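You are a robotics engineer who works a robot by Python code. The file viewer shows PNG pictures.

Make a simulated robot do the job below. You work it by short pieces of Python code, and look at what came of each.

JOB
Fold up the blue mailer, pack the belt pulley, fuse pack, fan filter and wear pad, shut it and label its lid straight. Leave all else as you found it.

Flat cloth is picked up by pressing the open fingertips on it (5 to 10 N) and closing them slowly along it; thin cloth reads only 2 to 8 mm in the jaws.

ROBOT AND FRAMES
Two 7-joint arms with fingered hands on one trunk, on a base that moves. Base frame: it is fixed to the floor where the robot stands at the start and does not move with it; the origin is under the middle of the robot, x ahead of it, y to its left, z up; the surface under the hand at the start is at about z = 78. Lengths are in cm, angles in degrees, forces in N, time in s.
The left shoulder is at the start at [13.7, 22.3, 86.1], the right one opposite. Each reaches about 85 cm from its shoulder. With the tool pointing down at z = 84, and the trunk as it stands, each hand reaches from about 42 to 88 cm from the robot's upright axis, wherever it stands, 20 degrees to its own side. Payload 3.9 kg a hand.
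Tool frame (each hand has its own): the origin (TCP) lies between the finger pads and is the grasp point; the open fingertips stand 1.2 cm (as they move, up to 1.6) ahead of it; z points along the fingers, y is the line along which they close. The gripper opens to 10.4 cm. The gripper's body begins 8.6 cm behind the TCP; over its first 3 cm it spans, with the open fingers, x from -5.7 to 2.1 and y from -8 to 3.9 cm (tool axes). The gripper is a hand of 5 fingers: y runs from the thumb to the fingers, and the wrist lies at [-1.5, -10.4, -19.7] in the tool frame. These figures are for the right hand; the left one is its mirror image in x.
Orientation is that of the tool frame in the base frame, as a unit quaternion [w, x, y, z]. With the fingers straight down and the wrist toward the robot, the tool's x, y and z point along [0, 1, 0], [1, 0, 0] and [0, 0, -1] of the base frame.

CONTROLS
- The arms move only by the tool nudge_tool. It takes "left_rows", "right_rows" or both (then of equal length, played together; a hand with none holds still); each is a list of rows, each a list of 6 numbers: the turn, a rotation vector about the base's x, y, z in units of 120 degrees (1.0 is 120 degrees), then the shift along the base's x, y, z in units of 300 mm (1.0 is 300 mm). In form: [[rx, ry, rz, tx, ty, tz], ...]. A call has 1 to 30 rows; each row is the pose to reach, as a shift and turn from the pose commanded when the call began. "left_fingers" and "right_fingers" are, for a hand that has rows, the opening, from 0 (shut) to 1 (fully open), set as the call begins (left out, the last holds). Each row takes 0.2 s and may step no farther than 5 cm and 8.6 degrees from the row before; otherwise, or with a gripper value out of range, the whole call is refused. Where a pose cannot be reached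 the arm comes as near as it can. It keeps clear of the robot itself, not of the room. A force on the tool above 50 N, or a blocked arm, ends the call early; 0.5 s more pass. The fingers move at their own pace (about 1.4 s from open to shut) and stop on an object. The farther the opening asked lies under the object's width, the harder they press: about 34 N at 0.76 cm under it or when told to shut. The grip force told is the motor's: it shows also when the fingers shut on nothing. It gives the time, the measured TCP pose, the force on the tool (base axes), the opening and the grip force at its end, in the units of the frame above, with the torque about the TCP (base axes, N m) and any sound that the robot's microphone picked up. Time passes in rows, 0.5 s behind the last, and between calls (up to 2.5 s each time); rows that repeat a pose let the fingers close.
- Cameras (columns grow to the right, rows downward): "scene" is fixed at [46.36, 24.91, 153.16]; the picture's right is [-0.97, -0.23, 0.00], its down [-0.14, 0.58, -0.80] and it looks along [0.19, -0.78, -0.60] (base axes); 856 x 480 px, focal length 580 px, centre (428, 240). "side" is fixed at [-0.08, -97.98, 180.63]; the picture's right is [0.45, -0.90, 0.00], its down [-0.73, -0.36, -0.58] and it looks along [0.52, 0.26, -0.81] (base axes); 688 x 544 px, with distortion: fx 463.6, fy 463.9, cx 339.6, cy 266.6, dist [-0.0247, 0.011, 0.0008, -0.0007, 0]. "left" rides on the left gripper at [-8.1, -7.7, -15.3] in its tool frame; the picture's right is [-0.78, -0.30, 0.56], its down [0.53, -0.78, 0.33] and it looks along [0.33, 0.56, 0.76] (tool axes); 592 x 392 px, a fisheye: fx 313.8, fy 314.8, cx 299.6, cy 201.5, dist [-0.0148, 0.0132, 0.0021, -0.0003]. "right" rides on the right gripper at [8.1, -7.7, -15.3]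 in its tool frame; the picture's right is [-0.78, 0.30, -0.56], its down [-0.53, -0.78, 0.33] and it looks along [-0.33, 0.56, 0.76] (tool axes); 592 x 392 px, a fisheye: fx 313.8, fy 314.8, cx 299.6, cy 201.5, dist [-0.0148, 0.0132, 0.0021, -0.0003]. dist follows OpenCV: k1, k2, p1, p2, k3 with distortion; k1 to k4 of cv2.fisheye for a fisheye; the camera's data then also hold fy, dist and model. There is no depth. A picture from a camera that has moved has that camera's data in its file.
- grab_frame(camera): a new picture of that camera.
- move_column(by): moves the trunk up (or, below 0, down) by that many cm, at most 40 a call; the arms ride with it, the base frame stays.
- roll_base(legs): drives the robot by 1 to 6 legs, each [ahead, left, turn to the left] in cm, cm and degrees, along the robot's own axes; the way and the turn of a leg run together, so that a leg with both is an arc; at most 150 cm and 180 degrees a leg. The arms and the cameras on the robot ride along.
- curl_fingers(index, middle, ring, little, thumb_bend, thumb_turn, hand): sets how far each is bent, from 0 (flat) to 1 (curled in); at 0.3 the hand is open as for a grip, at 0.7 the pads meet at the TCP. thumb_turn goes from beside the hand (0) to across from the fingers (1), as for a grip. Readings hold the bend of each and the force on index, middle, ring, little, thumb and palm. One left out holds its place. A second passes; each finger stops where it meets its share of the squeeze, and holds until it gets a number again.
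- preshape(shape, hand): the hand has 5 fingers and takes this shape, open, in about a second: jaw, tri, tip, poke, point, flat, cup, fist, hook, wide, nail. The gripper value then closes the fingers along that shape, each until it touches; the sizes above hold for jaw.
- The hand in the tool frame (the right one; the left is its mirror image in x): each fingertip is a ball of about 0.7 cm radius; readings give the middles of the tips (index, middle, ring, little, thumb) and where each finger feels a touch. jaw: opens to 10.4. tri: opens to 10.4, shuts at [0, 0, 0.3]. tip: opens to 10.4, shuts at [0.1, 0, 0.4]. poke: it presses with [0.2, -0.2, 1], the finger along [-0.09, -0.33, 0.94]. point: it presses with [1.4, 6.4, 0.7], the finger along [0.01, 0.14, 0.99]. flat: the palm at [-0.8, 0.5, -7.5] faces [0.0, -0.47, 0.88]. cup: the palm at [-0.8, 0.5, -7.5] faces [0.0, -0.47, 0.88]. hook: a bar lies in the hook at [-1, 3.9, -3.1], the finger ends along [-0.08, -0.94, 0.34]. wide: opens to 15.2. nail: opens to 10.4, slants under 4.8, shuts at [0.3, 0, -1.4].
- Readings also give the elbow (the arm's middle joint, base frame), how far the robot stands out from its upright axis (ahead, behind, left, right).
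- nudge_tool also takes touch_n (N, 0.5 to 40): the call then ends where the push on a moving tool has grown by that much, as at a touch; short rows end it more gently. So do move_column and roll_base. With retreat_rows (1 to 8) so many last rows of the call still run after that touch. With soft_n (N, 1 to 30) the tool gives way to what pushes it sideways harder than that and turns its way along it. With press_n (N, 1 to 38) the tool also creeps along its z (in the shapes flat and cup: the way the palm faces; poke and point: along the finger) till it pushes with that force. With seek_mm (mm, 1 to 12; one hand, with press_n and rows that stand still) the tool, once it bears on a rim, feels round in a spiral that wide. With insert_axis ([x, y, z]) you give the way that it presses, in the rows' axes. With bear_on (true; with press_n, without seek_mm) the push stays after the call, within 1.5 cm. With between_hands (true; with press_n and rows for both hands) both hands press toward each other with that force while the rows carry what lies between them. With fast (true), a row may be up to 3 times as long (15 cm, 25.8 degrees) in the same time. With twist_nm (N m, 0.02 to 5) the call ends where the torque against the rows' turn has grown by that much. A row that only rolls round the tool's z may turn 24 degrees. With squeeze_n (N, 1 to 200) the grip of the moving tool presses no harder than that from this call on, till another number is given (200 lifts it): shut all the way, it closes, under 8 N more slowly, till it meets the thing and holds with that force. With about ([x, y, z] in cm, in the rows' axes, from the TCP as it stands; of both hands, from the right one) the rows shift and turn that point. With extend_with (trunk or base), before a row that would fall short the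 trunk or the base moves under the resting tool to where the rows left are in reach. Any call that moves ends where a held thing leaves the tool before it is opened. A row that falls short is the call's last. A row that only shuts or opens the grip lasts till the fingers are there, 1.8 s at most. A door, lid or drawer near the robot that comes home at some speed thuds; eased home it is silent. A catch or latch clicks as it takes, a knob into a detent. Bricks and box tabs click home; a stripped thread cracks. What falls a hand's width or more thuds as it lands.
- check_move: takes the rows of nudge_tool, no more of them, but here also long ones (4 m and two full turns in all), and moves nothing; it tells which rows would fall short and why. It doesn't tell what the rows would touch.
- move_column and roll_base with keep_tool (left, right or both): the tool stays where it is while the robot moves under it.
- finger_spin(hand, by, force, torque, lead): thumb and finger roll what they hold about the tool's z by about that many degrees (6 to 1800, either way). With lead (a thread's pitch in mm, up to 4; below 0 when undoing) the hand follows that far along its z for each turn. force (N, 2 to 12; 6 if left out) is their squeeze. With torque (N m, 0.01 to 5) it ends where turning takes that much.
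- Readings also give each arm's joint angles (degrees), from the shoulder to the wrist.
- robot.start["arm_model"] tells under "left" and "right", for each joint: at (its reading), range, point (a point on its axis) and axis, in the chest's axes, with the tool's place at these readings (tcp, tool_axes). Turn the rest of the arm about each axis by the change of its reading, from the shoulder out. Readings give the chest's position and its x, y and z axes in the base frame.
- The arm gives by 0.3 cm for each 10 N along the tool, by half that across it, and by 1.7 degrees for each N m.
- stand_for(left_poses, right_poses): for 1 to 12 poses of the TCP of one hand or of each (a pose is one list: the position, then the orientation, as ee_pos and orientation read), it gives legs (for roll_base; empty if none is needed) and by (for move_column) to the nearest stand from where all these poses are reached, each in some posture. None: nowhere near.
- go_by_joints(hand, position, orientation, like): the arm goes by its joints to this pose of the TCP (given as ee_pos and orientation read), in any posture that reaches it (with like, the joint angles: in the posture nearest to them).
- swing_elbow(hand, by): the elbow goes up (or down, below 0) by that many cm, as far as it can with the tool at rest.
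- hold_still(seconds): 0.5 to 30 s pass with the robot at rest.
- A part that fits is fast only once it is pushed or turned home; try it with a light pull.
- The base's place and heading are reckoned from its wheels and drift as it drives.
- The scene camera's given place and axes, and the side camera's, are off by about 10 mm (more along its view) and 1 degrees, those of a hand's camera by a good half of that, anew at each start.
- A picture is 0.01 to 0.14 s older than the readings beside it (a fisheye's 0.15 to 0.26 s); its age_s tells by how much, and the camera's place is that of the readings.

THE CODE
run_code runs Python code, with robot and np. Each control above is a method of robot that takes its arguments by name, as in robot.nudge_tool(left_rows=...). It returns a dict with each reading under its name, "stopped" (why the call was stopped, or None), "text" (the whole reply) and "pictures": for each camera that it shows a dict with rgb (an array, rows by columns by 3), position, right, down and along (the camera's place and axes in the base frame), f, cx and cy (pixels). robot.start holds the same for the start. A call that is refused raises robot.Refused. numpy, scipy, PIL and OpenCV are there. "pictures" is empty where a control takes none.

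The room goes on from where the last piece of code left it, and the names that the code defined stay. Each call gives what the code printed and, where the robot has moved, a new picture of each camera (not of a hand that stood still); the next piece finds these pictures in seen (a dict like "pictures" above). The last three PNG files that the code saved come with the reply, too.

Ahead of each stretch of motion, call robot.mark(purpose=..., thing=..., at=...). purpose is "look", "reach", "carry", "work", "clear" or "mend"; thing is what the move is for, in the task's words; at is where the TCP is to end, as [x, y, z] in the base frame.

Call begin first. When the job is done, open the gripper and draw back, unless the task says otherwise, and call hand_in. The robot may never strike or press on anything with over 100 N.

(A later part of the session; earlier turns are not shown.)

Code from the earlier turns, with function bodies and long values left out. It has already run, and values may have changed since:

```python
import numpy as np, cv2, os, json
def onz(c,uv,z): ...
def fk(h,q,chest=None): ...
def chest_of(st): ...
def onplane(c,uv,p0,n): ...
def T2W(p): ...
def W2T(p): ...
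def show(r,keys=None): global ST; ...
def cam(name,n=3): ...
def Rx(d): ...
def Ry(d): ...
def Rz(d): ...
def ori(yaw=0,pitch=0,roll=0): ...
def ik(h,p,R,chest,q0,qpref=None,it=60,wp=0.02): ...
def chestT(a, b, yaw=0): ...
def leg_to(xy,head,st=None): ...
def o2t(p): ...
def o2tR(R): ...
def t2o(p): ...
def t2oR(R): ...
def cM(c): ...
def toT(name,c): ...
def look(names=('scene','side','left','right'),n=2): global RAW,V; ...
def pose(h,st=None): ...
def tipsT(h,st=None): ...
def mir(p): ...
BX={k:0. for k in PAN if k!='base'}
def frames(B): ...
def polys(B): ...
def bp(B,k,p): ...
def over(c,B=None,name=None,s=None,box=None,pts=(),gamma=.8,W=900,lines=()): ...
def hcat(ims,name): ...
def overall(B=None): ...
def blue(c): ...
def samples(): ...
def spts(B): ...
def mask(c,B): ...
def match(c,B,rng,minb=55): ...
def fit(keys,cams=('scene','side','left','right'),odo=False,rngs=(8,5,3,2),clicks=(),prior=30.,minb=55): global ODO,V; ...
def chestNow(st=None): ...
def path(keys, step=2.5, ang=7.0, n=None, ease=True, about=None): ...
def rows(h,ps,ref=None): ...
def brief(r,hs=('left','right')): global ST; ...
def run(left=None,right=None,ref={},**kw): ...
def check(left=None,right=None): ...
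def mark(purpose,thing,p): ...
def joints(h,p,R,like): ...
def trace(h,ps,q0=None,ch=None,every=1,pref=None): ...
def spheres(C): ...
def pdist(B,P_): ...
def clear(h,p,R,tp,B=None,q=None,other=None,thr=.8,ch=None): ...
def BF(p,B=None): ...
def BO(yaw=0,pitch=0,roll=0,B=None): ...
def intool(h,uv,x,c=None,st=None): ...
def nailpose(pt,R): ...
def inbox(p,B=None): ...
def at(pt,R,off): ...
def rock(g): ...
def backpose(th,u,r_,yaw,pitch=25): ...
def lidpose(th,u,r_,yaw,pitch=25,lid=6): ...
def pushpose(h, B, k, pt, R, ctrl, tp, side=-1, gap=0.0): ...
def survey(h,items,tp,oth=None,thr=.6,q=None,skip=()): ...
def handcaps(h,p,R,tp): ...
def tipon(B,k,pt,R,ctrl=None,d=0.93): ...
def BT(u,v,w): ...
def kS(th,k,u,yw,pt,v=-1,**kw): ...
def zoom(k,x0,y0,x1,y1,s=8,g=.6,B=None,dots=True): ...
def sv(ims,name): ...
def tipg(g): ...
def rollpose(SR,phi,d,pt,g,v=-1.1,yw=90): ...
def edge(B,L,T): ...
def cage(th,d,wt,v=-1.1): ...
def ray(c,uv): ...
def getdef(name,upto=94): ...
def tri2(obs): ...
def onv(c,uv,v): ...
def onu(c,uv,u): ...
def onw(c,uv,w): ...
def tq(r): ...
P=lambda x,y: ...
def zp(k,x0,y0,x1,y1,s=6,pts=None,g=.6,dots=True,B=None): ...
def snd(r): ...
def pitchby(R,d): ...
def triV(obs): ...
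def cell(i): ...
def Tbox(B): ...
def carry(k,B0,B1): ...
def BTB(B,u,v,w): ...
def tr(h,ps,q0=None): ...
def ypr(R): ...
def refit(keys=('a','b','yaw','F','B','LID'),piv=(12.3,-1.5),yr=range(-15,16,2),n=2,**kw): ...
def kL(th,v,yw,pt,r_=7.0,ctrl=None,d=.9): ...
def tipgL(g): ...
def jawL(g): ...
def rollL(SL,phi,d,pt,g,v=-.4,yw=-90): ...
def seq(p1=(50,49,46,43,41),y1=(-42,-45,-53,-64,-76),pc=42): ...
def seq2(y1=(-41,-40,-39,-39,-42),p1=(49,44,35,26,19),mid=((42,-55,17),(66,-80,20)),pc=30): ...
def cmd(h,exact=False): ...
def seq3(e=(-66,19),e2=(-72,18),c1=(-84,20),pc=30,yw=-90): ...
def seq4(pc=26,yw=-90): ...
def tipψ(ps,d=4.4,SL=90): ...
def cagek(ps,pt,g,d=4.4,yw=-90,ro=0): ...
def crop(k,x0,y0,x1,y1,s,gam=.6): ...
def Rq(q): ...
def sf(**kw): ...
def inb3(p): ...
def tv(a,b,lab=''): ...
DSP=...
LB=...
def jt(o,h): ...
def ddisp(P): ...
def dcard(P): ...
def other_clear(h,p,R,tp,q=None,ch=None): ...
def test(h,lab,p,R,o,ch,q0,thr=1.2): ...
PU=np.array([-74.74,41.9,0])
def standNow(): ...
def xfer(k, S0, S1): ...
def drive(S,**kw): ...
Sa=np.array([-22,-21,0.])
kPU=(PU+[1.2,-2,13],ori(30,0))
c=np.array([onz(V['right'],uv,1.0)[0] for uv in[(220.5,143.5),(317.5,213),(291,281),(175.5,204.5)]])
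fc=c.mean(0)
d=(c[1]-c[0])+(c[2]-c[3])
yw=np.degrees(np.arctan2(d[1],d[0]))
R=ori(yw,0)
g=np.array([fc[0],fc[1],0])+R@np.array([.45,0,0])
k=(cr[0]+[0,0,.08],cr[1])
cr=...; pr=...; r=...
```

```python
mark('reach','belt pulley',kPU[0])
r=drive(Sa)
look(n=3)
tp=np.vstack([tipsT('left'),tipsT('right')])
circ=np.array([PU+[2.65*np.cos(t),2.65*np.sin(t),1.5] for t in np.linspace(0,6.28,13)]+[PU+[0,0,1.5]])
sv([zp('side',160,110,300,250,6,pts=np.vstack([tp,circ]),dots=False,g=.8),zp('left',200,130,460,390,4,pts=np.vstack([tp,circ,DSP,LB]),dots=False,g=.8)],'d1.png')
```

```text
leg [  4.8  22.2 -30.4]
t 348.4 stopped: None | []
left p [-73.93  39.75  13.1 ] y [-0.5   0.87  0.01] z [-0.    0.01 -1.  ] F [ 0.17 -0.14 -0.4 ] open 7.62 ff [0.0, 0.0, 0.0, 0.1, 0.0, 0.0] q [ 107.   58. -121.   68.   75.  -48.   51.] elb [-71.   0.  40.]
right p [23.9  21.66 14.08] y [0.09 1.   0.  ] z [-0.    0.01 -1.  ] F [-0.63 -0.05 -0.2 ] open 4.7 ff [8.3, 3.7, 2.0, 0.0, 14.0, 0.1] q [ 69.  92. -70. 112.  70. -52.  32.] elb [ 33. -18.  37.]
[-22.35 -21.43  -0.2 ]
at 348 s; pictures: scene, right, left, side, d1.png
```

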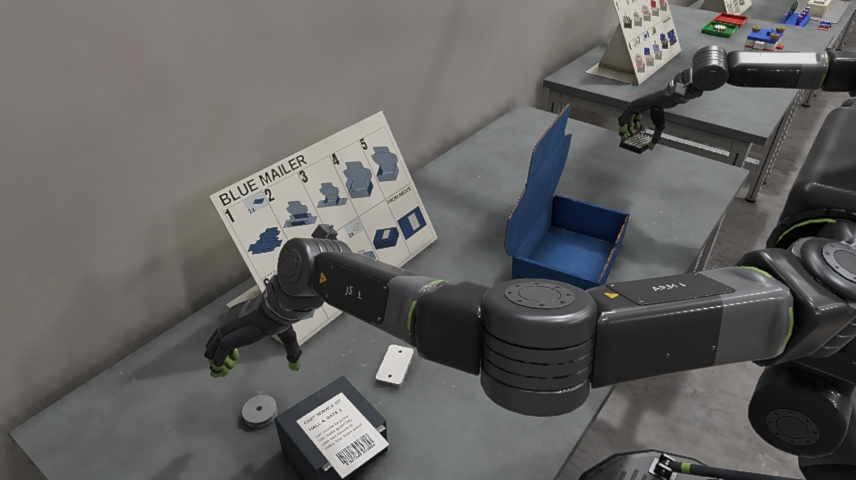

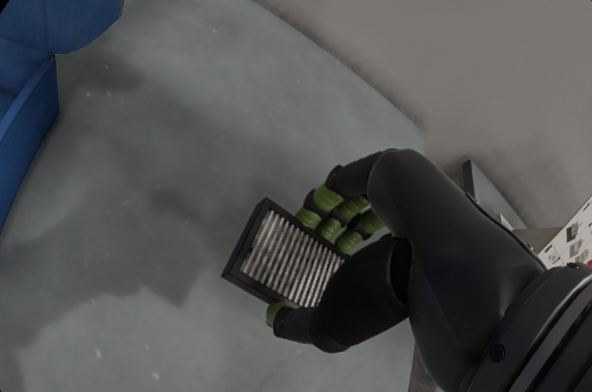

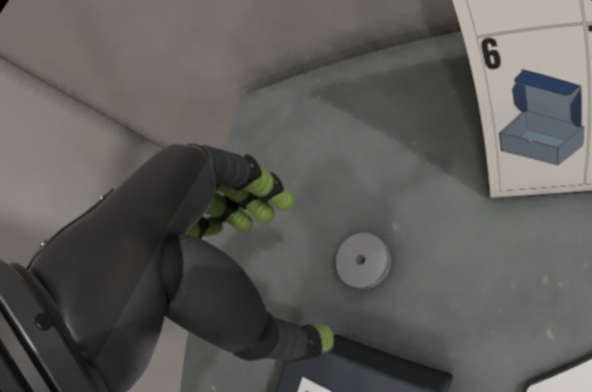

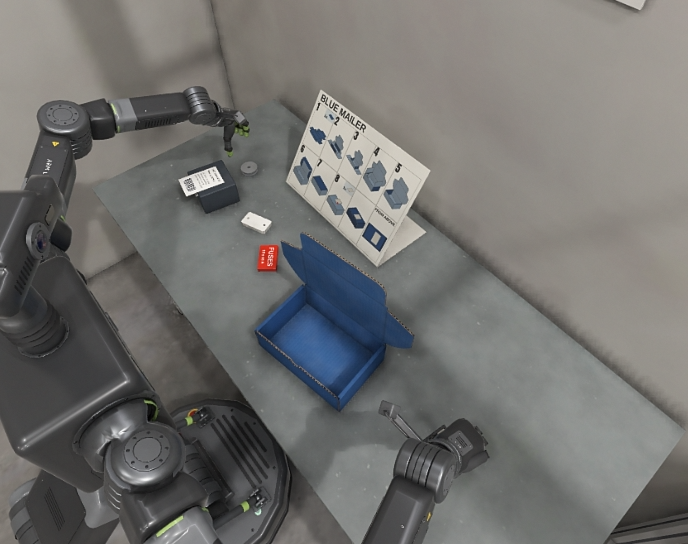

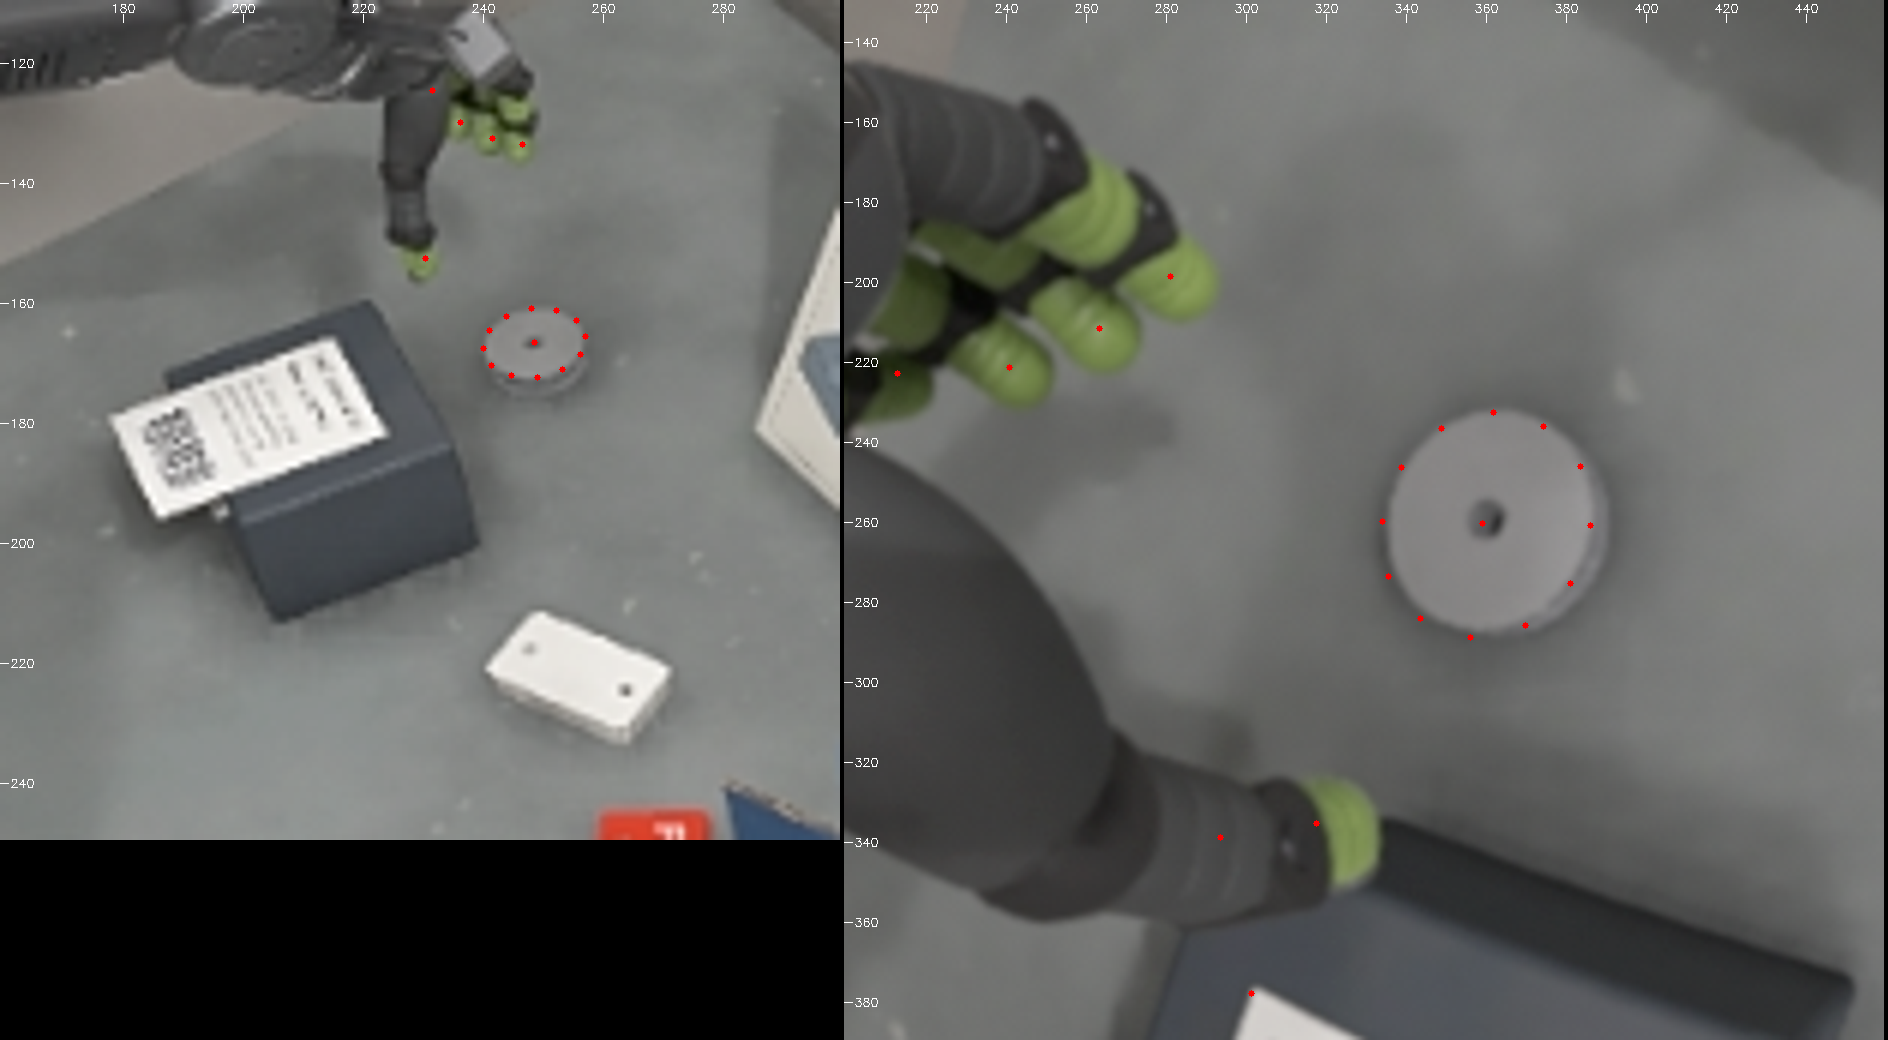

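```python
pc=onz(V['left'],(360.3,259.3),1.5)[0];print(pc)
R=ori(30,0);g=np.array([pc[0],pc[1],0])-R@np.array([.6,0,0])
cl=cmd('left')
pl=path([cl,(g+[0.1,-.2,8],R),(g+[0,0,3.2],R)],step=2.6)
print(robot.check_move(left_rows=rows('left',pl+[(g+[0,0,.8],R)],cl))['text'][:60])
mark('reach','belt pulley',g+[0,0,1.1])
r=run(left=pl,ref={'left':cl},squeeze_n=14)
look(('left',),1)
sv([zp('left',200,130,460,390,4,pts=circ+(pc-PU)*[1,1,0],dots=False,g=.8)],'d1.png')
```

```text
[-74.63  42.01   1.5 ]
every row is in reach
left fingertips at the last pose, as n
t 350.0 stopped: None | ["left joints allow a turn about the tool's z of: [10.0, -50.0]"]
left p [-74.    42.26   3.22] y [-0.5   0.87  0.  ] z [-0. -0. -1.] F [1.   0.21 0.3 ] open 7.62 ff [0.0, 0.0, 0.1, 0.1, 0.1, 0.0] q [  93.   49. -121.   52.   80.  -36.   50.] elb [-68.   5.  35.]
at 350 s; pictures: scene, left, side, d1.png
```

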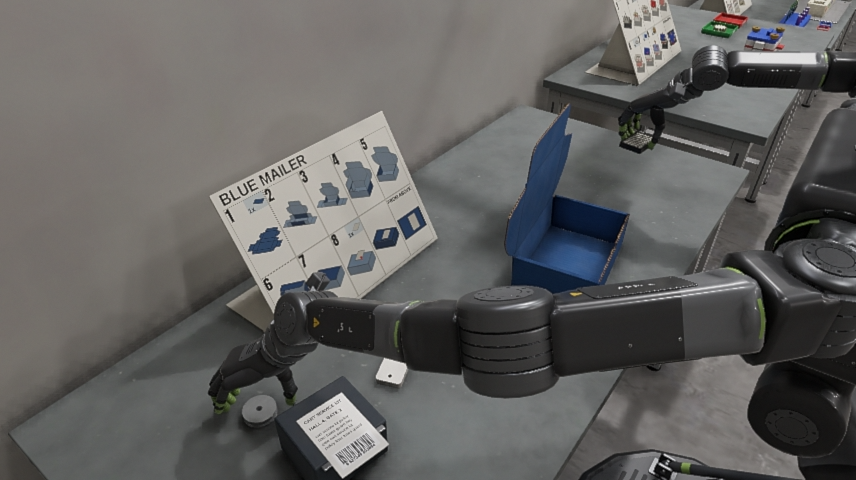

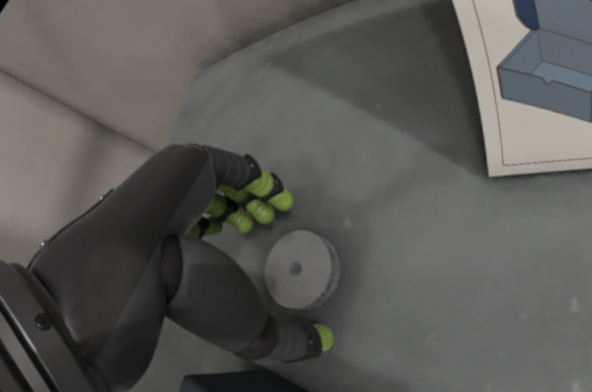

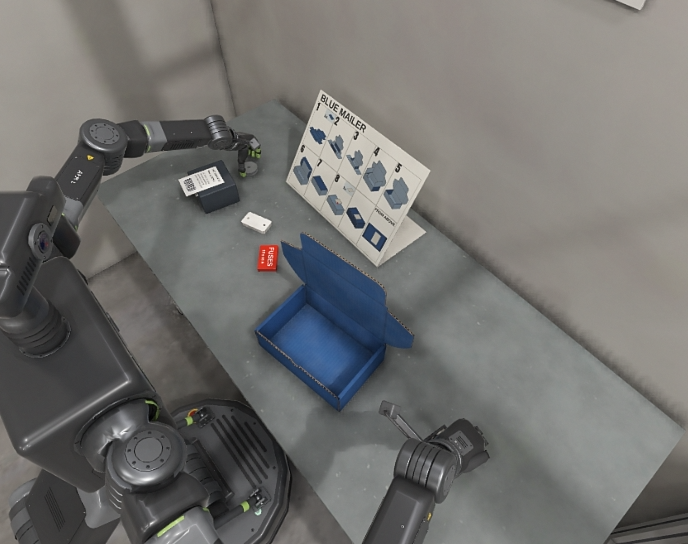

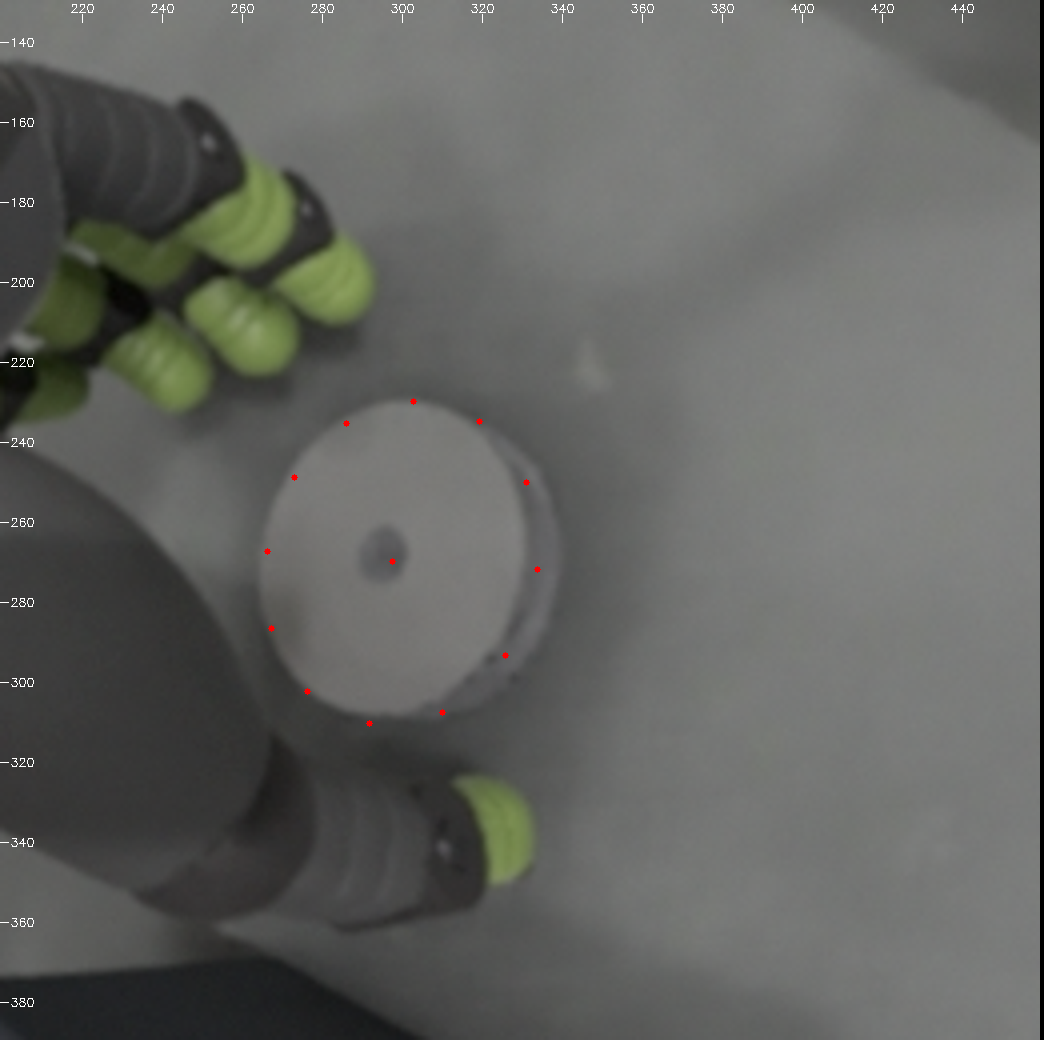

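```python
def touchdown(h,g,R,w1=.4,n=None,tn=2.5):
    c=cmd(h);k=(np.array([g[0],g[1],w1]),R);n=n or max(3,int(np.ceil(np.linalg.norm(c[0]-k[0])/.4)))
    return run(**{h:path([c,k],n=n,ease=False)},ref={h:c},touch_n=tn)
def grip(h,val,sq=14,n=4,up=.08):
    c=cmd(h);k=(c[0]+[0,0,up],c[1]);r=run(**{h:[k]*n,h+'_fingers':val},ref={h:c},squeeze_n=sq);print(r[h+'_fingertips'],r.get(h+'_touch'));return r
def audit(h,ps,o,thr=1.5,oth=None,every=1):
    e,Q=tr(h,ps);print('ik err',round(e,2),'q end',Q[-1].round())
    for i in range(0,len(ps),every):
        c={k:v for k,v in clear(h,*ps[i],jt(o,h) if np.isscalar(o) else o,BX,Q[i],oth,thr).items() if 'table' not in k and 'base' not in k}
        c.update({k:v for k,v in other_clear(h,*ps[i],jt(o,h) if np.isscalar(o) else o,Q[i],chestNow()).items() if v[1]<thr+.5})
        if c: print(i,ps[i][0].round(1),c)
r=touchdown('left',g,R)
r=grip('left',.3);wp=pose('left')[0][2]
look(n=2);fit(['a','b','yaw','B','LID'],cams=('scene','side'))
cl=cmd('left');Rr=BO(-14,0);gr=BT(-5.0,.7,0)
kl=[cl,(cl[0]+[1,-.1,4.5],ori(29,0)),(np.array([-62,36,12]),ori(20,0)),(np.array([-42,20,13]),ori(3,0)),(BT(-13,-1,12.2),BO(-14,0)),(gr+[-.3,-.1,8],Rr),(gr+[0,0,wp+1.2],Rr)]
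pl=path(kl,step=3.6);print(len(pl));audit('left',pl,5.3)
print(robot.check_move(left_rows=rows('left',pl,cl))['text'][:200])
sv([zp('left',200,130,460,390,3,dots=False,g=.8)],'d1.png')
```

```text
t 352.1 stopped: stopped in row 8 (left hand): the force on the tool changed by as much as was asked; the commanded pose now lies on the row's line, as far along as the tool got | ["left joints allow a turn about the tool's z of: [10.0, -50.0]", "stopped in row 8 (left hand): the force on the tool changed by as much as was asked; the commanded pose now lies on the row's line, as far along as the tool got"]
left p [-74.18  42.3    0.97] y [-0.5   0.87  0.  ] z [-0.  0. -1.] F [-0.26 -0.66  1.3 ] open 7.66 ff [0.0, 0.6, 0.0, 0.0, 0.0, 0.1] q [  90.   47. -120.   49.   80.  -34.   49.] elb [-67.   5.  33.]
t 354.3 stopped: None | ["left joints allow a turn about the tool's z of: [10.0, -50.0]"]
left p [-74.1   42.29   1.04] y [-0.5   0.87  0.  ] z [-0. -0. -1.] F [ 0.7  -0.35 -0.6 ] open 3.79 ff [3.7, 6.0, 1.5, 0.0, 9.3, 0.0] q [  90.   48. -120.   49.   80.  -34.   49.] elb [-67.   5.  34.]
[[-0.6, 2.35, 0.4], [1.06, 2.66, 0.4], [2.83, 2.39, 0.03], [4.19, 2.29, -1.21], [0.03, -2.68, 0.23]] [[-0.49, 1.98, 0.24], [1.07, 2.52, 0.29], [2.55, 1.97, -0.05], None, [0.06, -2.3, 0.04]]
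{'a': (-11.34, 0.0), 'b': (19.95, 0.0), 'yaw': (9.47, 0.1), 'B': (85.43, 0.4), 'LID': (7.54, 0.5)} ODO [-0.5  0.   0. ] {'scene': 249, 'side': 303} med 0.26
23
ik err 0.0 q end [  82.    9. -105.  107.   37.  -84.  103.]
every row is in reach
left fingertips at the last pose, as now bent (base frame): [[42.6, -69.8, 80.1], [43.8, -68.5, 80.1], [44.3, -66.8, 80.5], [44.9, -65.5, 81.7], [38.5, -66.9, 80.3]]
at 354 s; pictures: scene, left, side, d1.png
```

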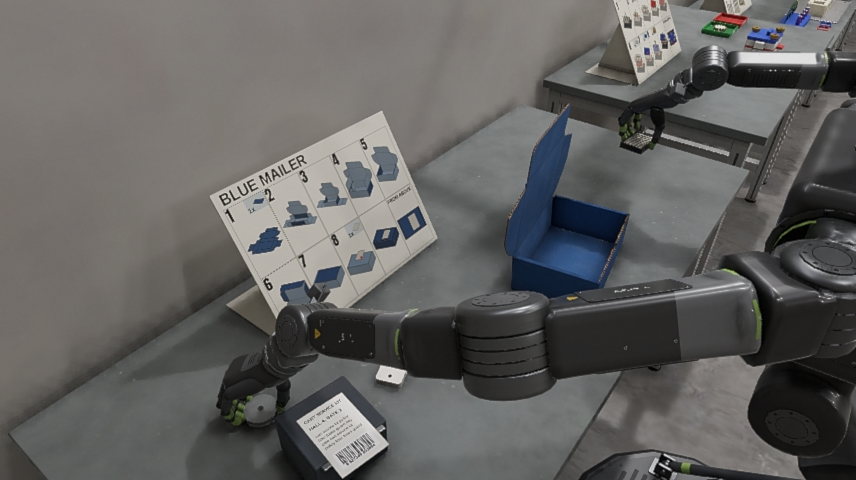

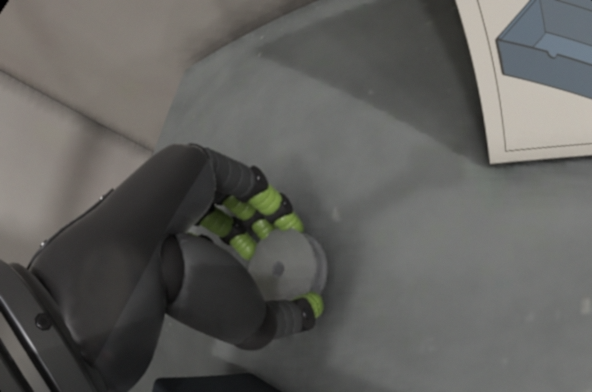

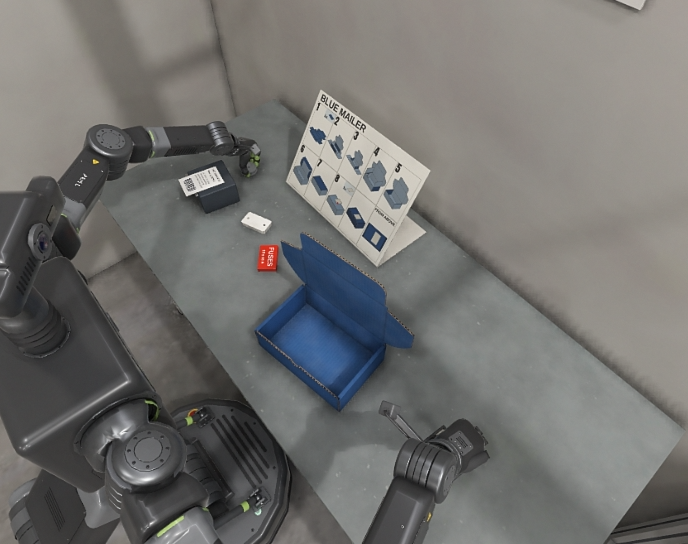

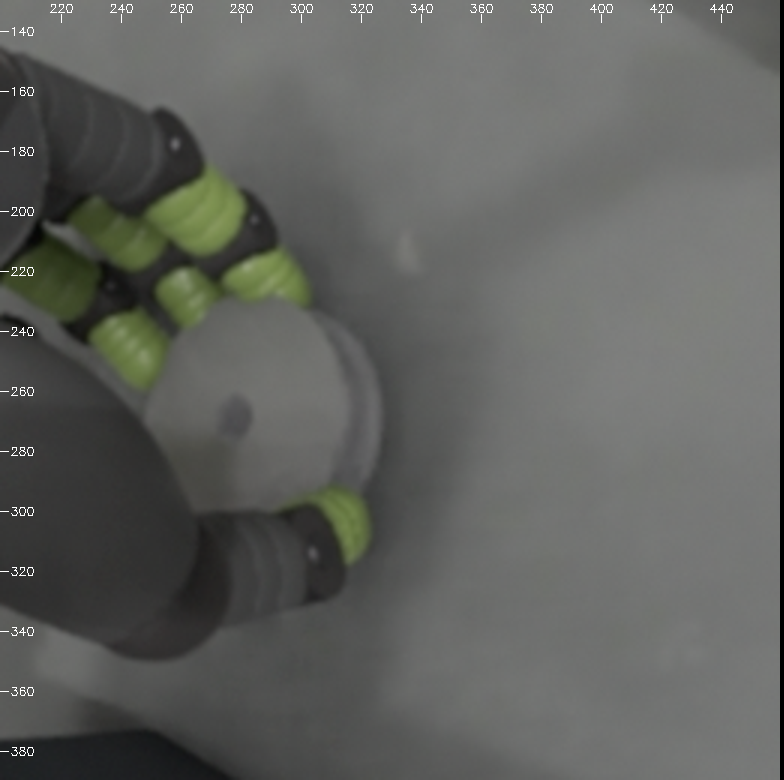

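```python
mark('carry','belt pulley',gr+[0,0,wp+.3])
r=run(left=pl,ref={'left':cl});snd(r)
if r['stopped'] is None and r['left_finger forces'][4]>2:
    r=touchdown('left',gr,Rr,w1=wp-.2);snd(r)
look(('left','side'),2);print(inbox(tipsT('left')).round(2))
sv([zp('left',100,60,460,390,3,dots=True,g=.8),zp('side',240,260,400,420,6,dots=False)],'d1.png')
```

```text
t 359.6 stopped: None | ["left joints allow a turn about the tool's z of: [80.0, -90.0]"]
left p [-16.44  19.68   2.26] y [0.08 1.   0.  ] z [ 0.  0. -1.] F [-0.85 -0.04 -1.2 ] open 3.72 ff [5.2, 7.9, 2.6, 0.0, 12.9, 0.1] q [  94.    6. -116.  108.   43.  -76.  113.] elb [-46.  15.  35.]
[]
t 361.2 stopped: stopped in row 4 (left hand): the force on the tool changed by as much as was asked; the commanded pose now lies on the row's line, as far along as the tool got | ["left joints allow a turn about the tool's z of: [80.0, -90.0]", "stopped in row 4 (left hand): the force on the tool changed by as much as was asked; the commanded pose now lies on the row's line, as far along as the tool got"]
left p [-16.44  19.95   1.24] y [0.07 1.   0.  ] z [ 0.  0. -1.] F [-0.32 -0.03  0.  ] open 3.74 ff [5.3, 8.5, 2.7, 0.0, 13.3, 0.0] q [  92.    6. -117.  107.   42.  -76.  113.] elb [-46.  14.  34.]
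["stopped in row 4 (left hand): the force on the tool changed by as much as was asked; the commanded pose now lies on the row's line, as far along as the tool got"]
[[-3.97  2.81  0.93]
 [-5.42  3.67  0.84]
 [-7.17  3.93  1.2 ]
 [-8.56  4.05  2.44]
 [-5.73 -1.69  1.02]]
at 361 s; pictures: scene, left, side
```

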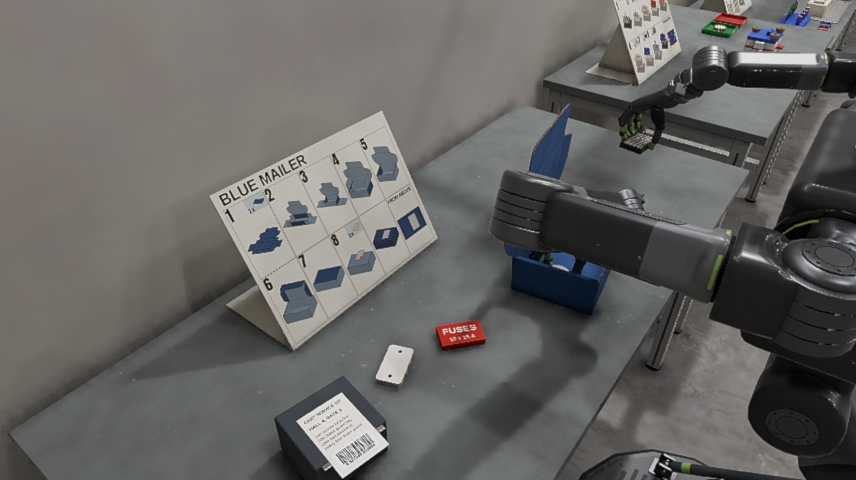

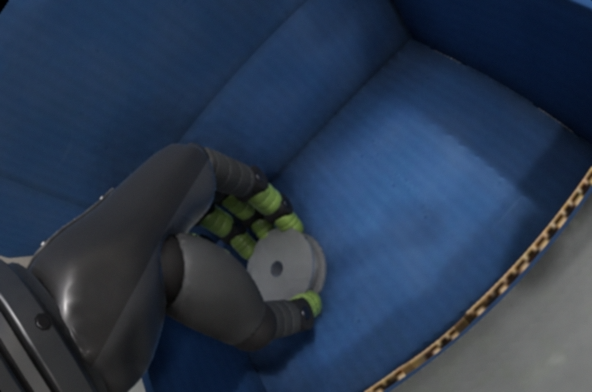

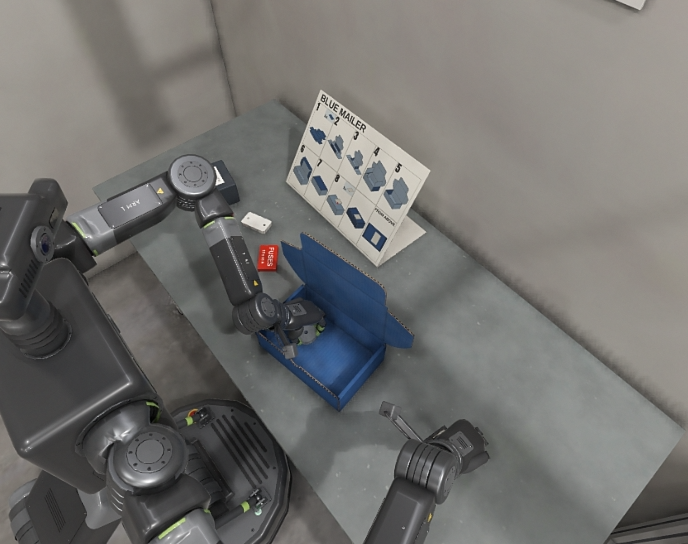

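```python
cl=cmd('left');Rf=ori(-40.3,0);fu=np.array([-41.95,26.42,0]);gf=fu-Rf@np.array([.45,0,0])
kl=[cl,(cl[0]+[0,-.2,6],cl[1]),(BT(-9,-.8,11.8),BO(-18,0)),(BT(-21,0,11.5),ori(-25,0)),(gf+[.8,-.8,7.5],Rf),(gf+[0,0,3.0],Rf)]
pl=[cl]*3+path(kl,step=3.4);print(len(pl));audit('left',pl,7.0,thr=1.0)
print(robot.check_move(left_rows=rows('left',pl,cl))['text'][:60])
```

```text
17
ik err 0.0 q end [ 81.  58. -99. 108.  65. -38.  19.]
every row is in reach
left fingertips at the last pose, as n
at 361 s; pictures: scene, side
```

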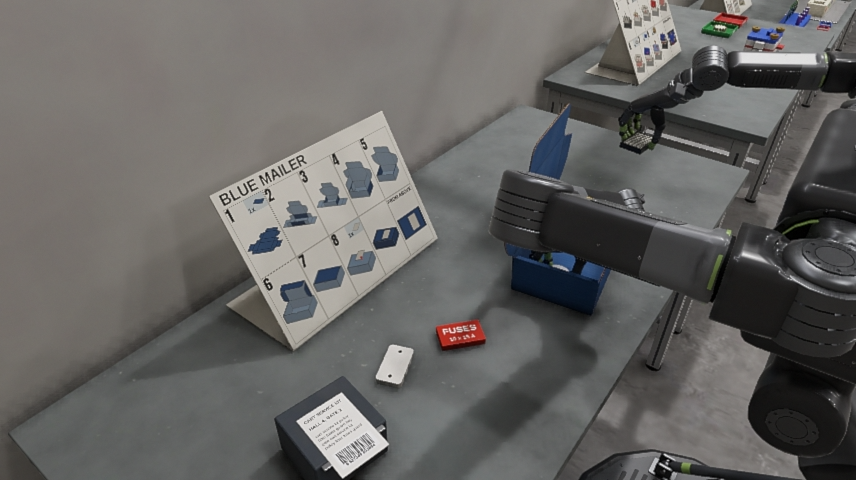

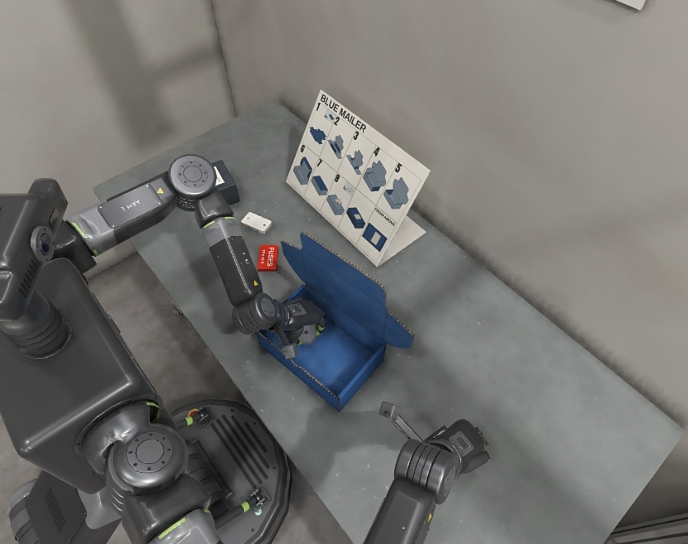

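```python
print(pose('left')[0], cl[0], len(pl))
assert np.linalg.norm(pose('left')[0]-cl[0])<.6
mark('reach','fuse pack',gf+[0,0,1.1])
r=run(left=pl,ref={'left':cl},left_fingers=.68);snd(r)
look(('left','side','scene'),2)
FUc=np.array([[-43.6,30.8,1.25],[-46.75,27.0,1.25],[-37.5,25.7,1.25],[-40.65,21.9,1.25]])
sv([zp('left',180,130,460,390,3,pts=FUc,dots=False,g=.8),zp('side',240,220,420,420,4,dots=False)],'d1.png')
```

```text
[-16.44  19.95   1.24] [-16.44  19.95   1.24] 17
t 366.1 stopped: None | ["left joints allow a turn about the tool's z of: [0.0, -150.0]"]
left p [-41.52  26.06   2.99] y [ 0.65  0.76 -0.01] z [-0.01 -0.01 -1.  ] F [-0.5  -0.11  0.4 ] open 6.86 ff [0.1, 0.0, 0.0, 0.0, 0.1, 0.0] q [ 100.   54. -124.  109.   65.  -28.   29.] elb [-70.   2.  37.]
[]
at 366 s; pictures: scene, left, side, d1.png
```

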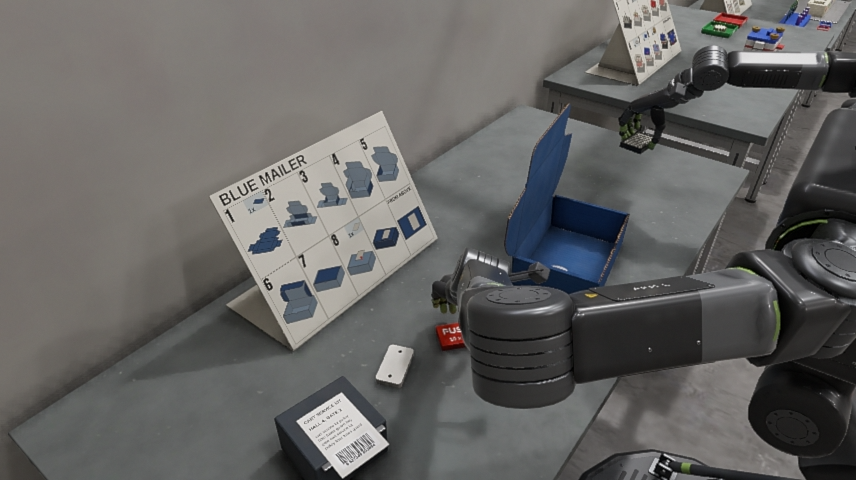

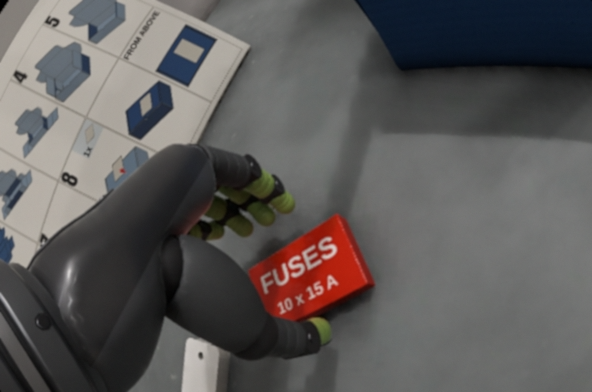

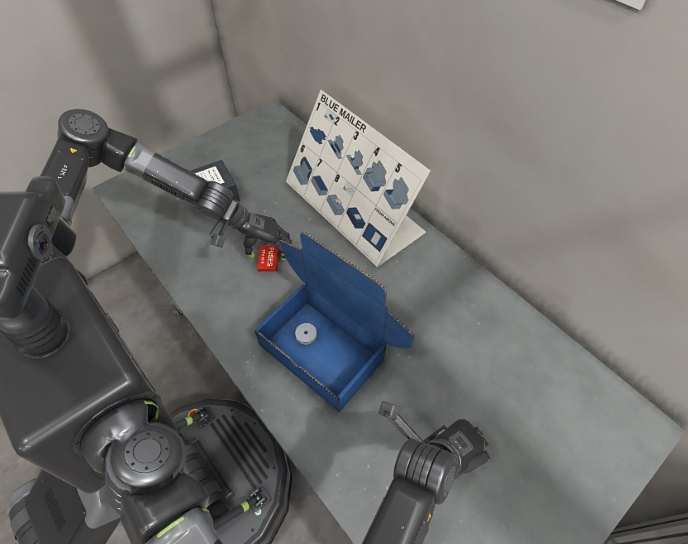

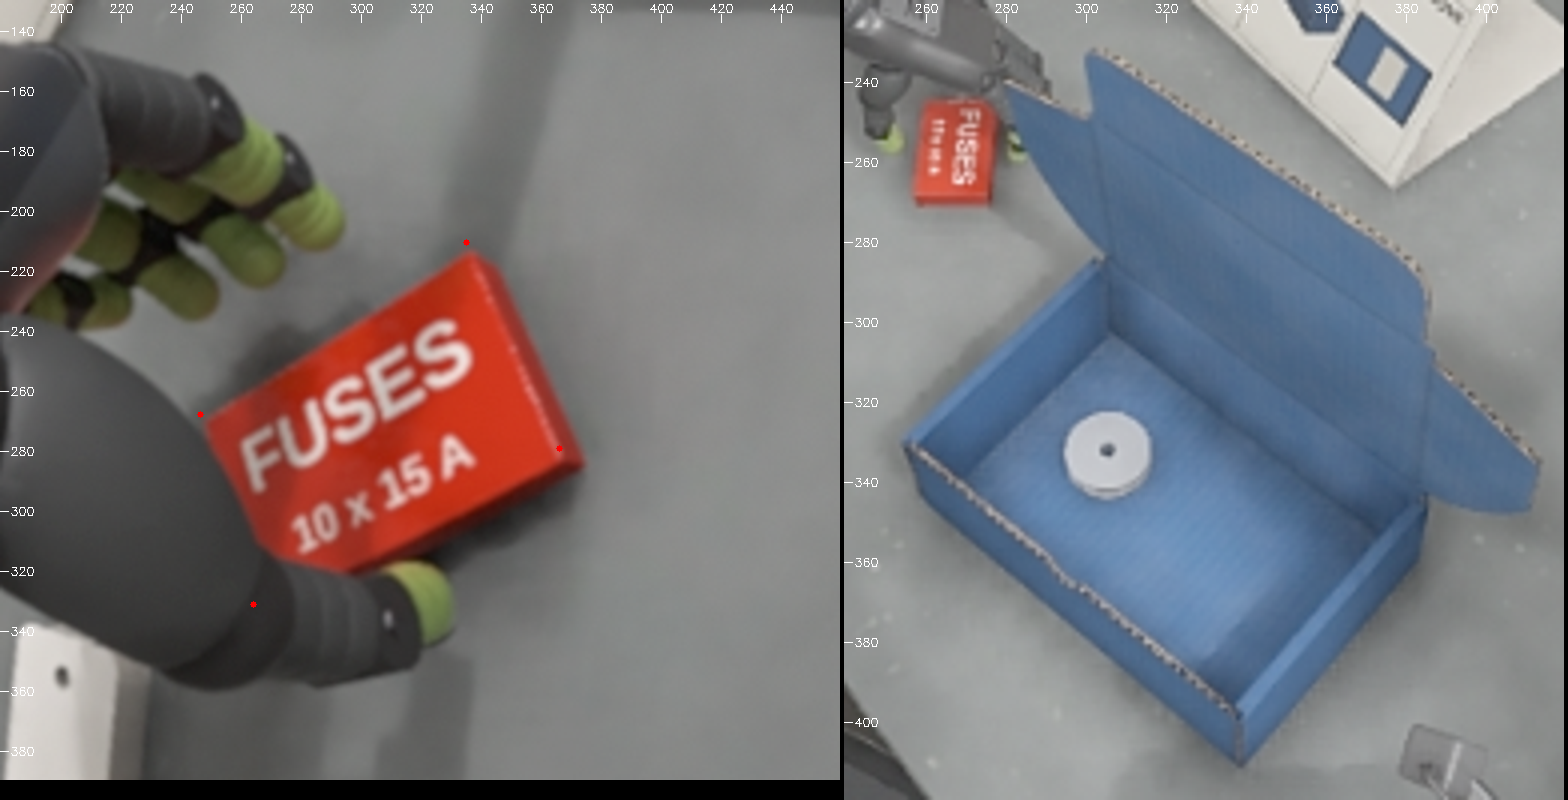

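```python
c=np.array([onz(V['left'],uv,1.2)[0] for uv in[(248,270),(337,213.5),(367,282)]]);fu=(c[0]+c[2])/2;d=c[1]-c[0];yw=np.degrees(np.arctan2(d[1],d[0]));print(c.round(2),fu,yw)
Rf=ori(yw,0);gf=fu*[1,1,0]-Rf@np.array([.45,0,0])
r=touchdown('left',gf,Rf)
r=grip('left',.28);wp=pose('left')[0][2]
look(n=2);fit(['a','b','yaw','B','LID'],cams=('scene','side'))
cl=cmd('left');Rr=BO(-12,0);gr=BT(5.3,.6,0)
kl=[cl,(cl[0]+[.2,-.6,5],Rf),(BT(-22,-.5,11.7),ori(-25,0)),(BT(-9,-.6,12.2),BO(-18,0)),(BT(3.6,.2,9.5),Rr),(gr+[-.1,0,5.5],Rr),(gr+[0,0,wp+1.2],Rr)]
pl=path(kl,step=3.6);print(len(pl));audit('left',pl,5.0,oth=handcaps('right',*pose('right'),jt(5,'right')))
print(robot.check_move(left_rows=rows('left',pl,cl))['text'][:60])
sv([zp('left',200,130,460,390,3,dots=False,g=.8)],'d1.png')
```

```text
[[-43.69  30.58   1.2 ]
 [-37.65  25.49   1.2 ]
 [-40.78  21.8    1.2 ]] [-42.24  26.19   1.2 ] -40.12273925614653
t 368.2 stopped: stopped in row 7 (left hand): the force on the tool changed by as much as was asked; the commanded pose now lies on the row's line, as far along as the tool got | ["left joints allow a turn about the tool's z of: [0.0, -150.0]", "stopped in row 7 (left hand): the force on the tool changed by as much as was asked; the commanded pose now lies on the row's line, as far along as the tool got"]
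left p [-41.93  25.85   1.09] y [0.65 0.76 0.  ] z [-0.  0. -1.] F [ 0.57 -0.3   1.8 ] open 6.86 ff [0.0, 1.3, 0.1, 0.0, 0.0, 0.0] q [  97.   54. -123.  107.   61.  -25.   30.] elb [-70.   2.  36.]
t 369.7 stopped: None | ["left joints allow a turn about the tool's z of: [0.0, -150.0]"]
left p [-41.95  25.83   1.11] y [ 0.65  0.76 -0.  ] z [-0. -0. -1.] F [-0.    0.76  0.1 ] open 4.47 ff [7.6, 4.1, 2.0, 0.1, 13.5, 0.1] q [  97.   54. -123.  107.   62.  -26.   30.] elb [-70.   2.  36.]
[[-0.48, 2.96, 0.41], [1.09, 2.94, 0.41], [2.76, 2.91, 0.01], [4.3, 2.67, -1.31], [-0.14, -3.02, 0.2]] [[-0.6, 2.59, 0.34], [1.14, 2.5, 0.42], [2.74, 2.4, -0.07], None, [-0.1, -2.53, 0.36]]
{'a': (-11.37, 0.0), 'b': (19.96, 0.0), 'yaw': (9.46, 0.1), 'B': (85.38, 0.4), 'LID': (7.62, 0.5)} ODO [-0.5  0.   0. ] {'scene': 258, 'side': 306} med 0.29
16
ik err 0.0 q end [  81.   -9. -103.   85.   41.  -83.  100.]
every row is in reach
left fingertips at the last pose, as n
at 370 s; pictures: scene, left, side, d1.png
```

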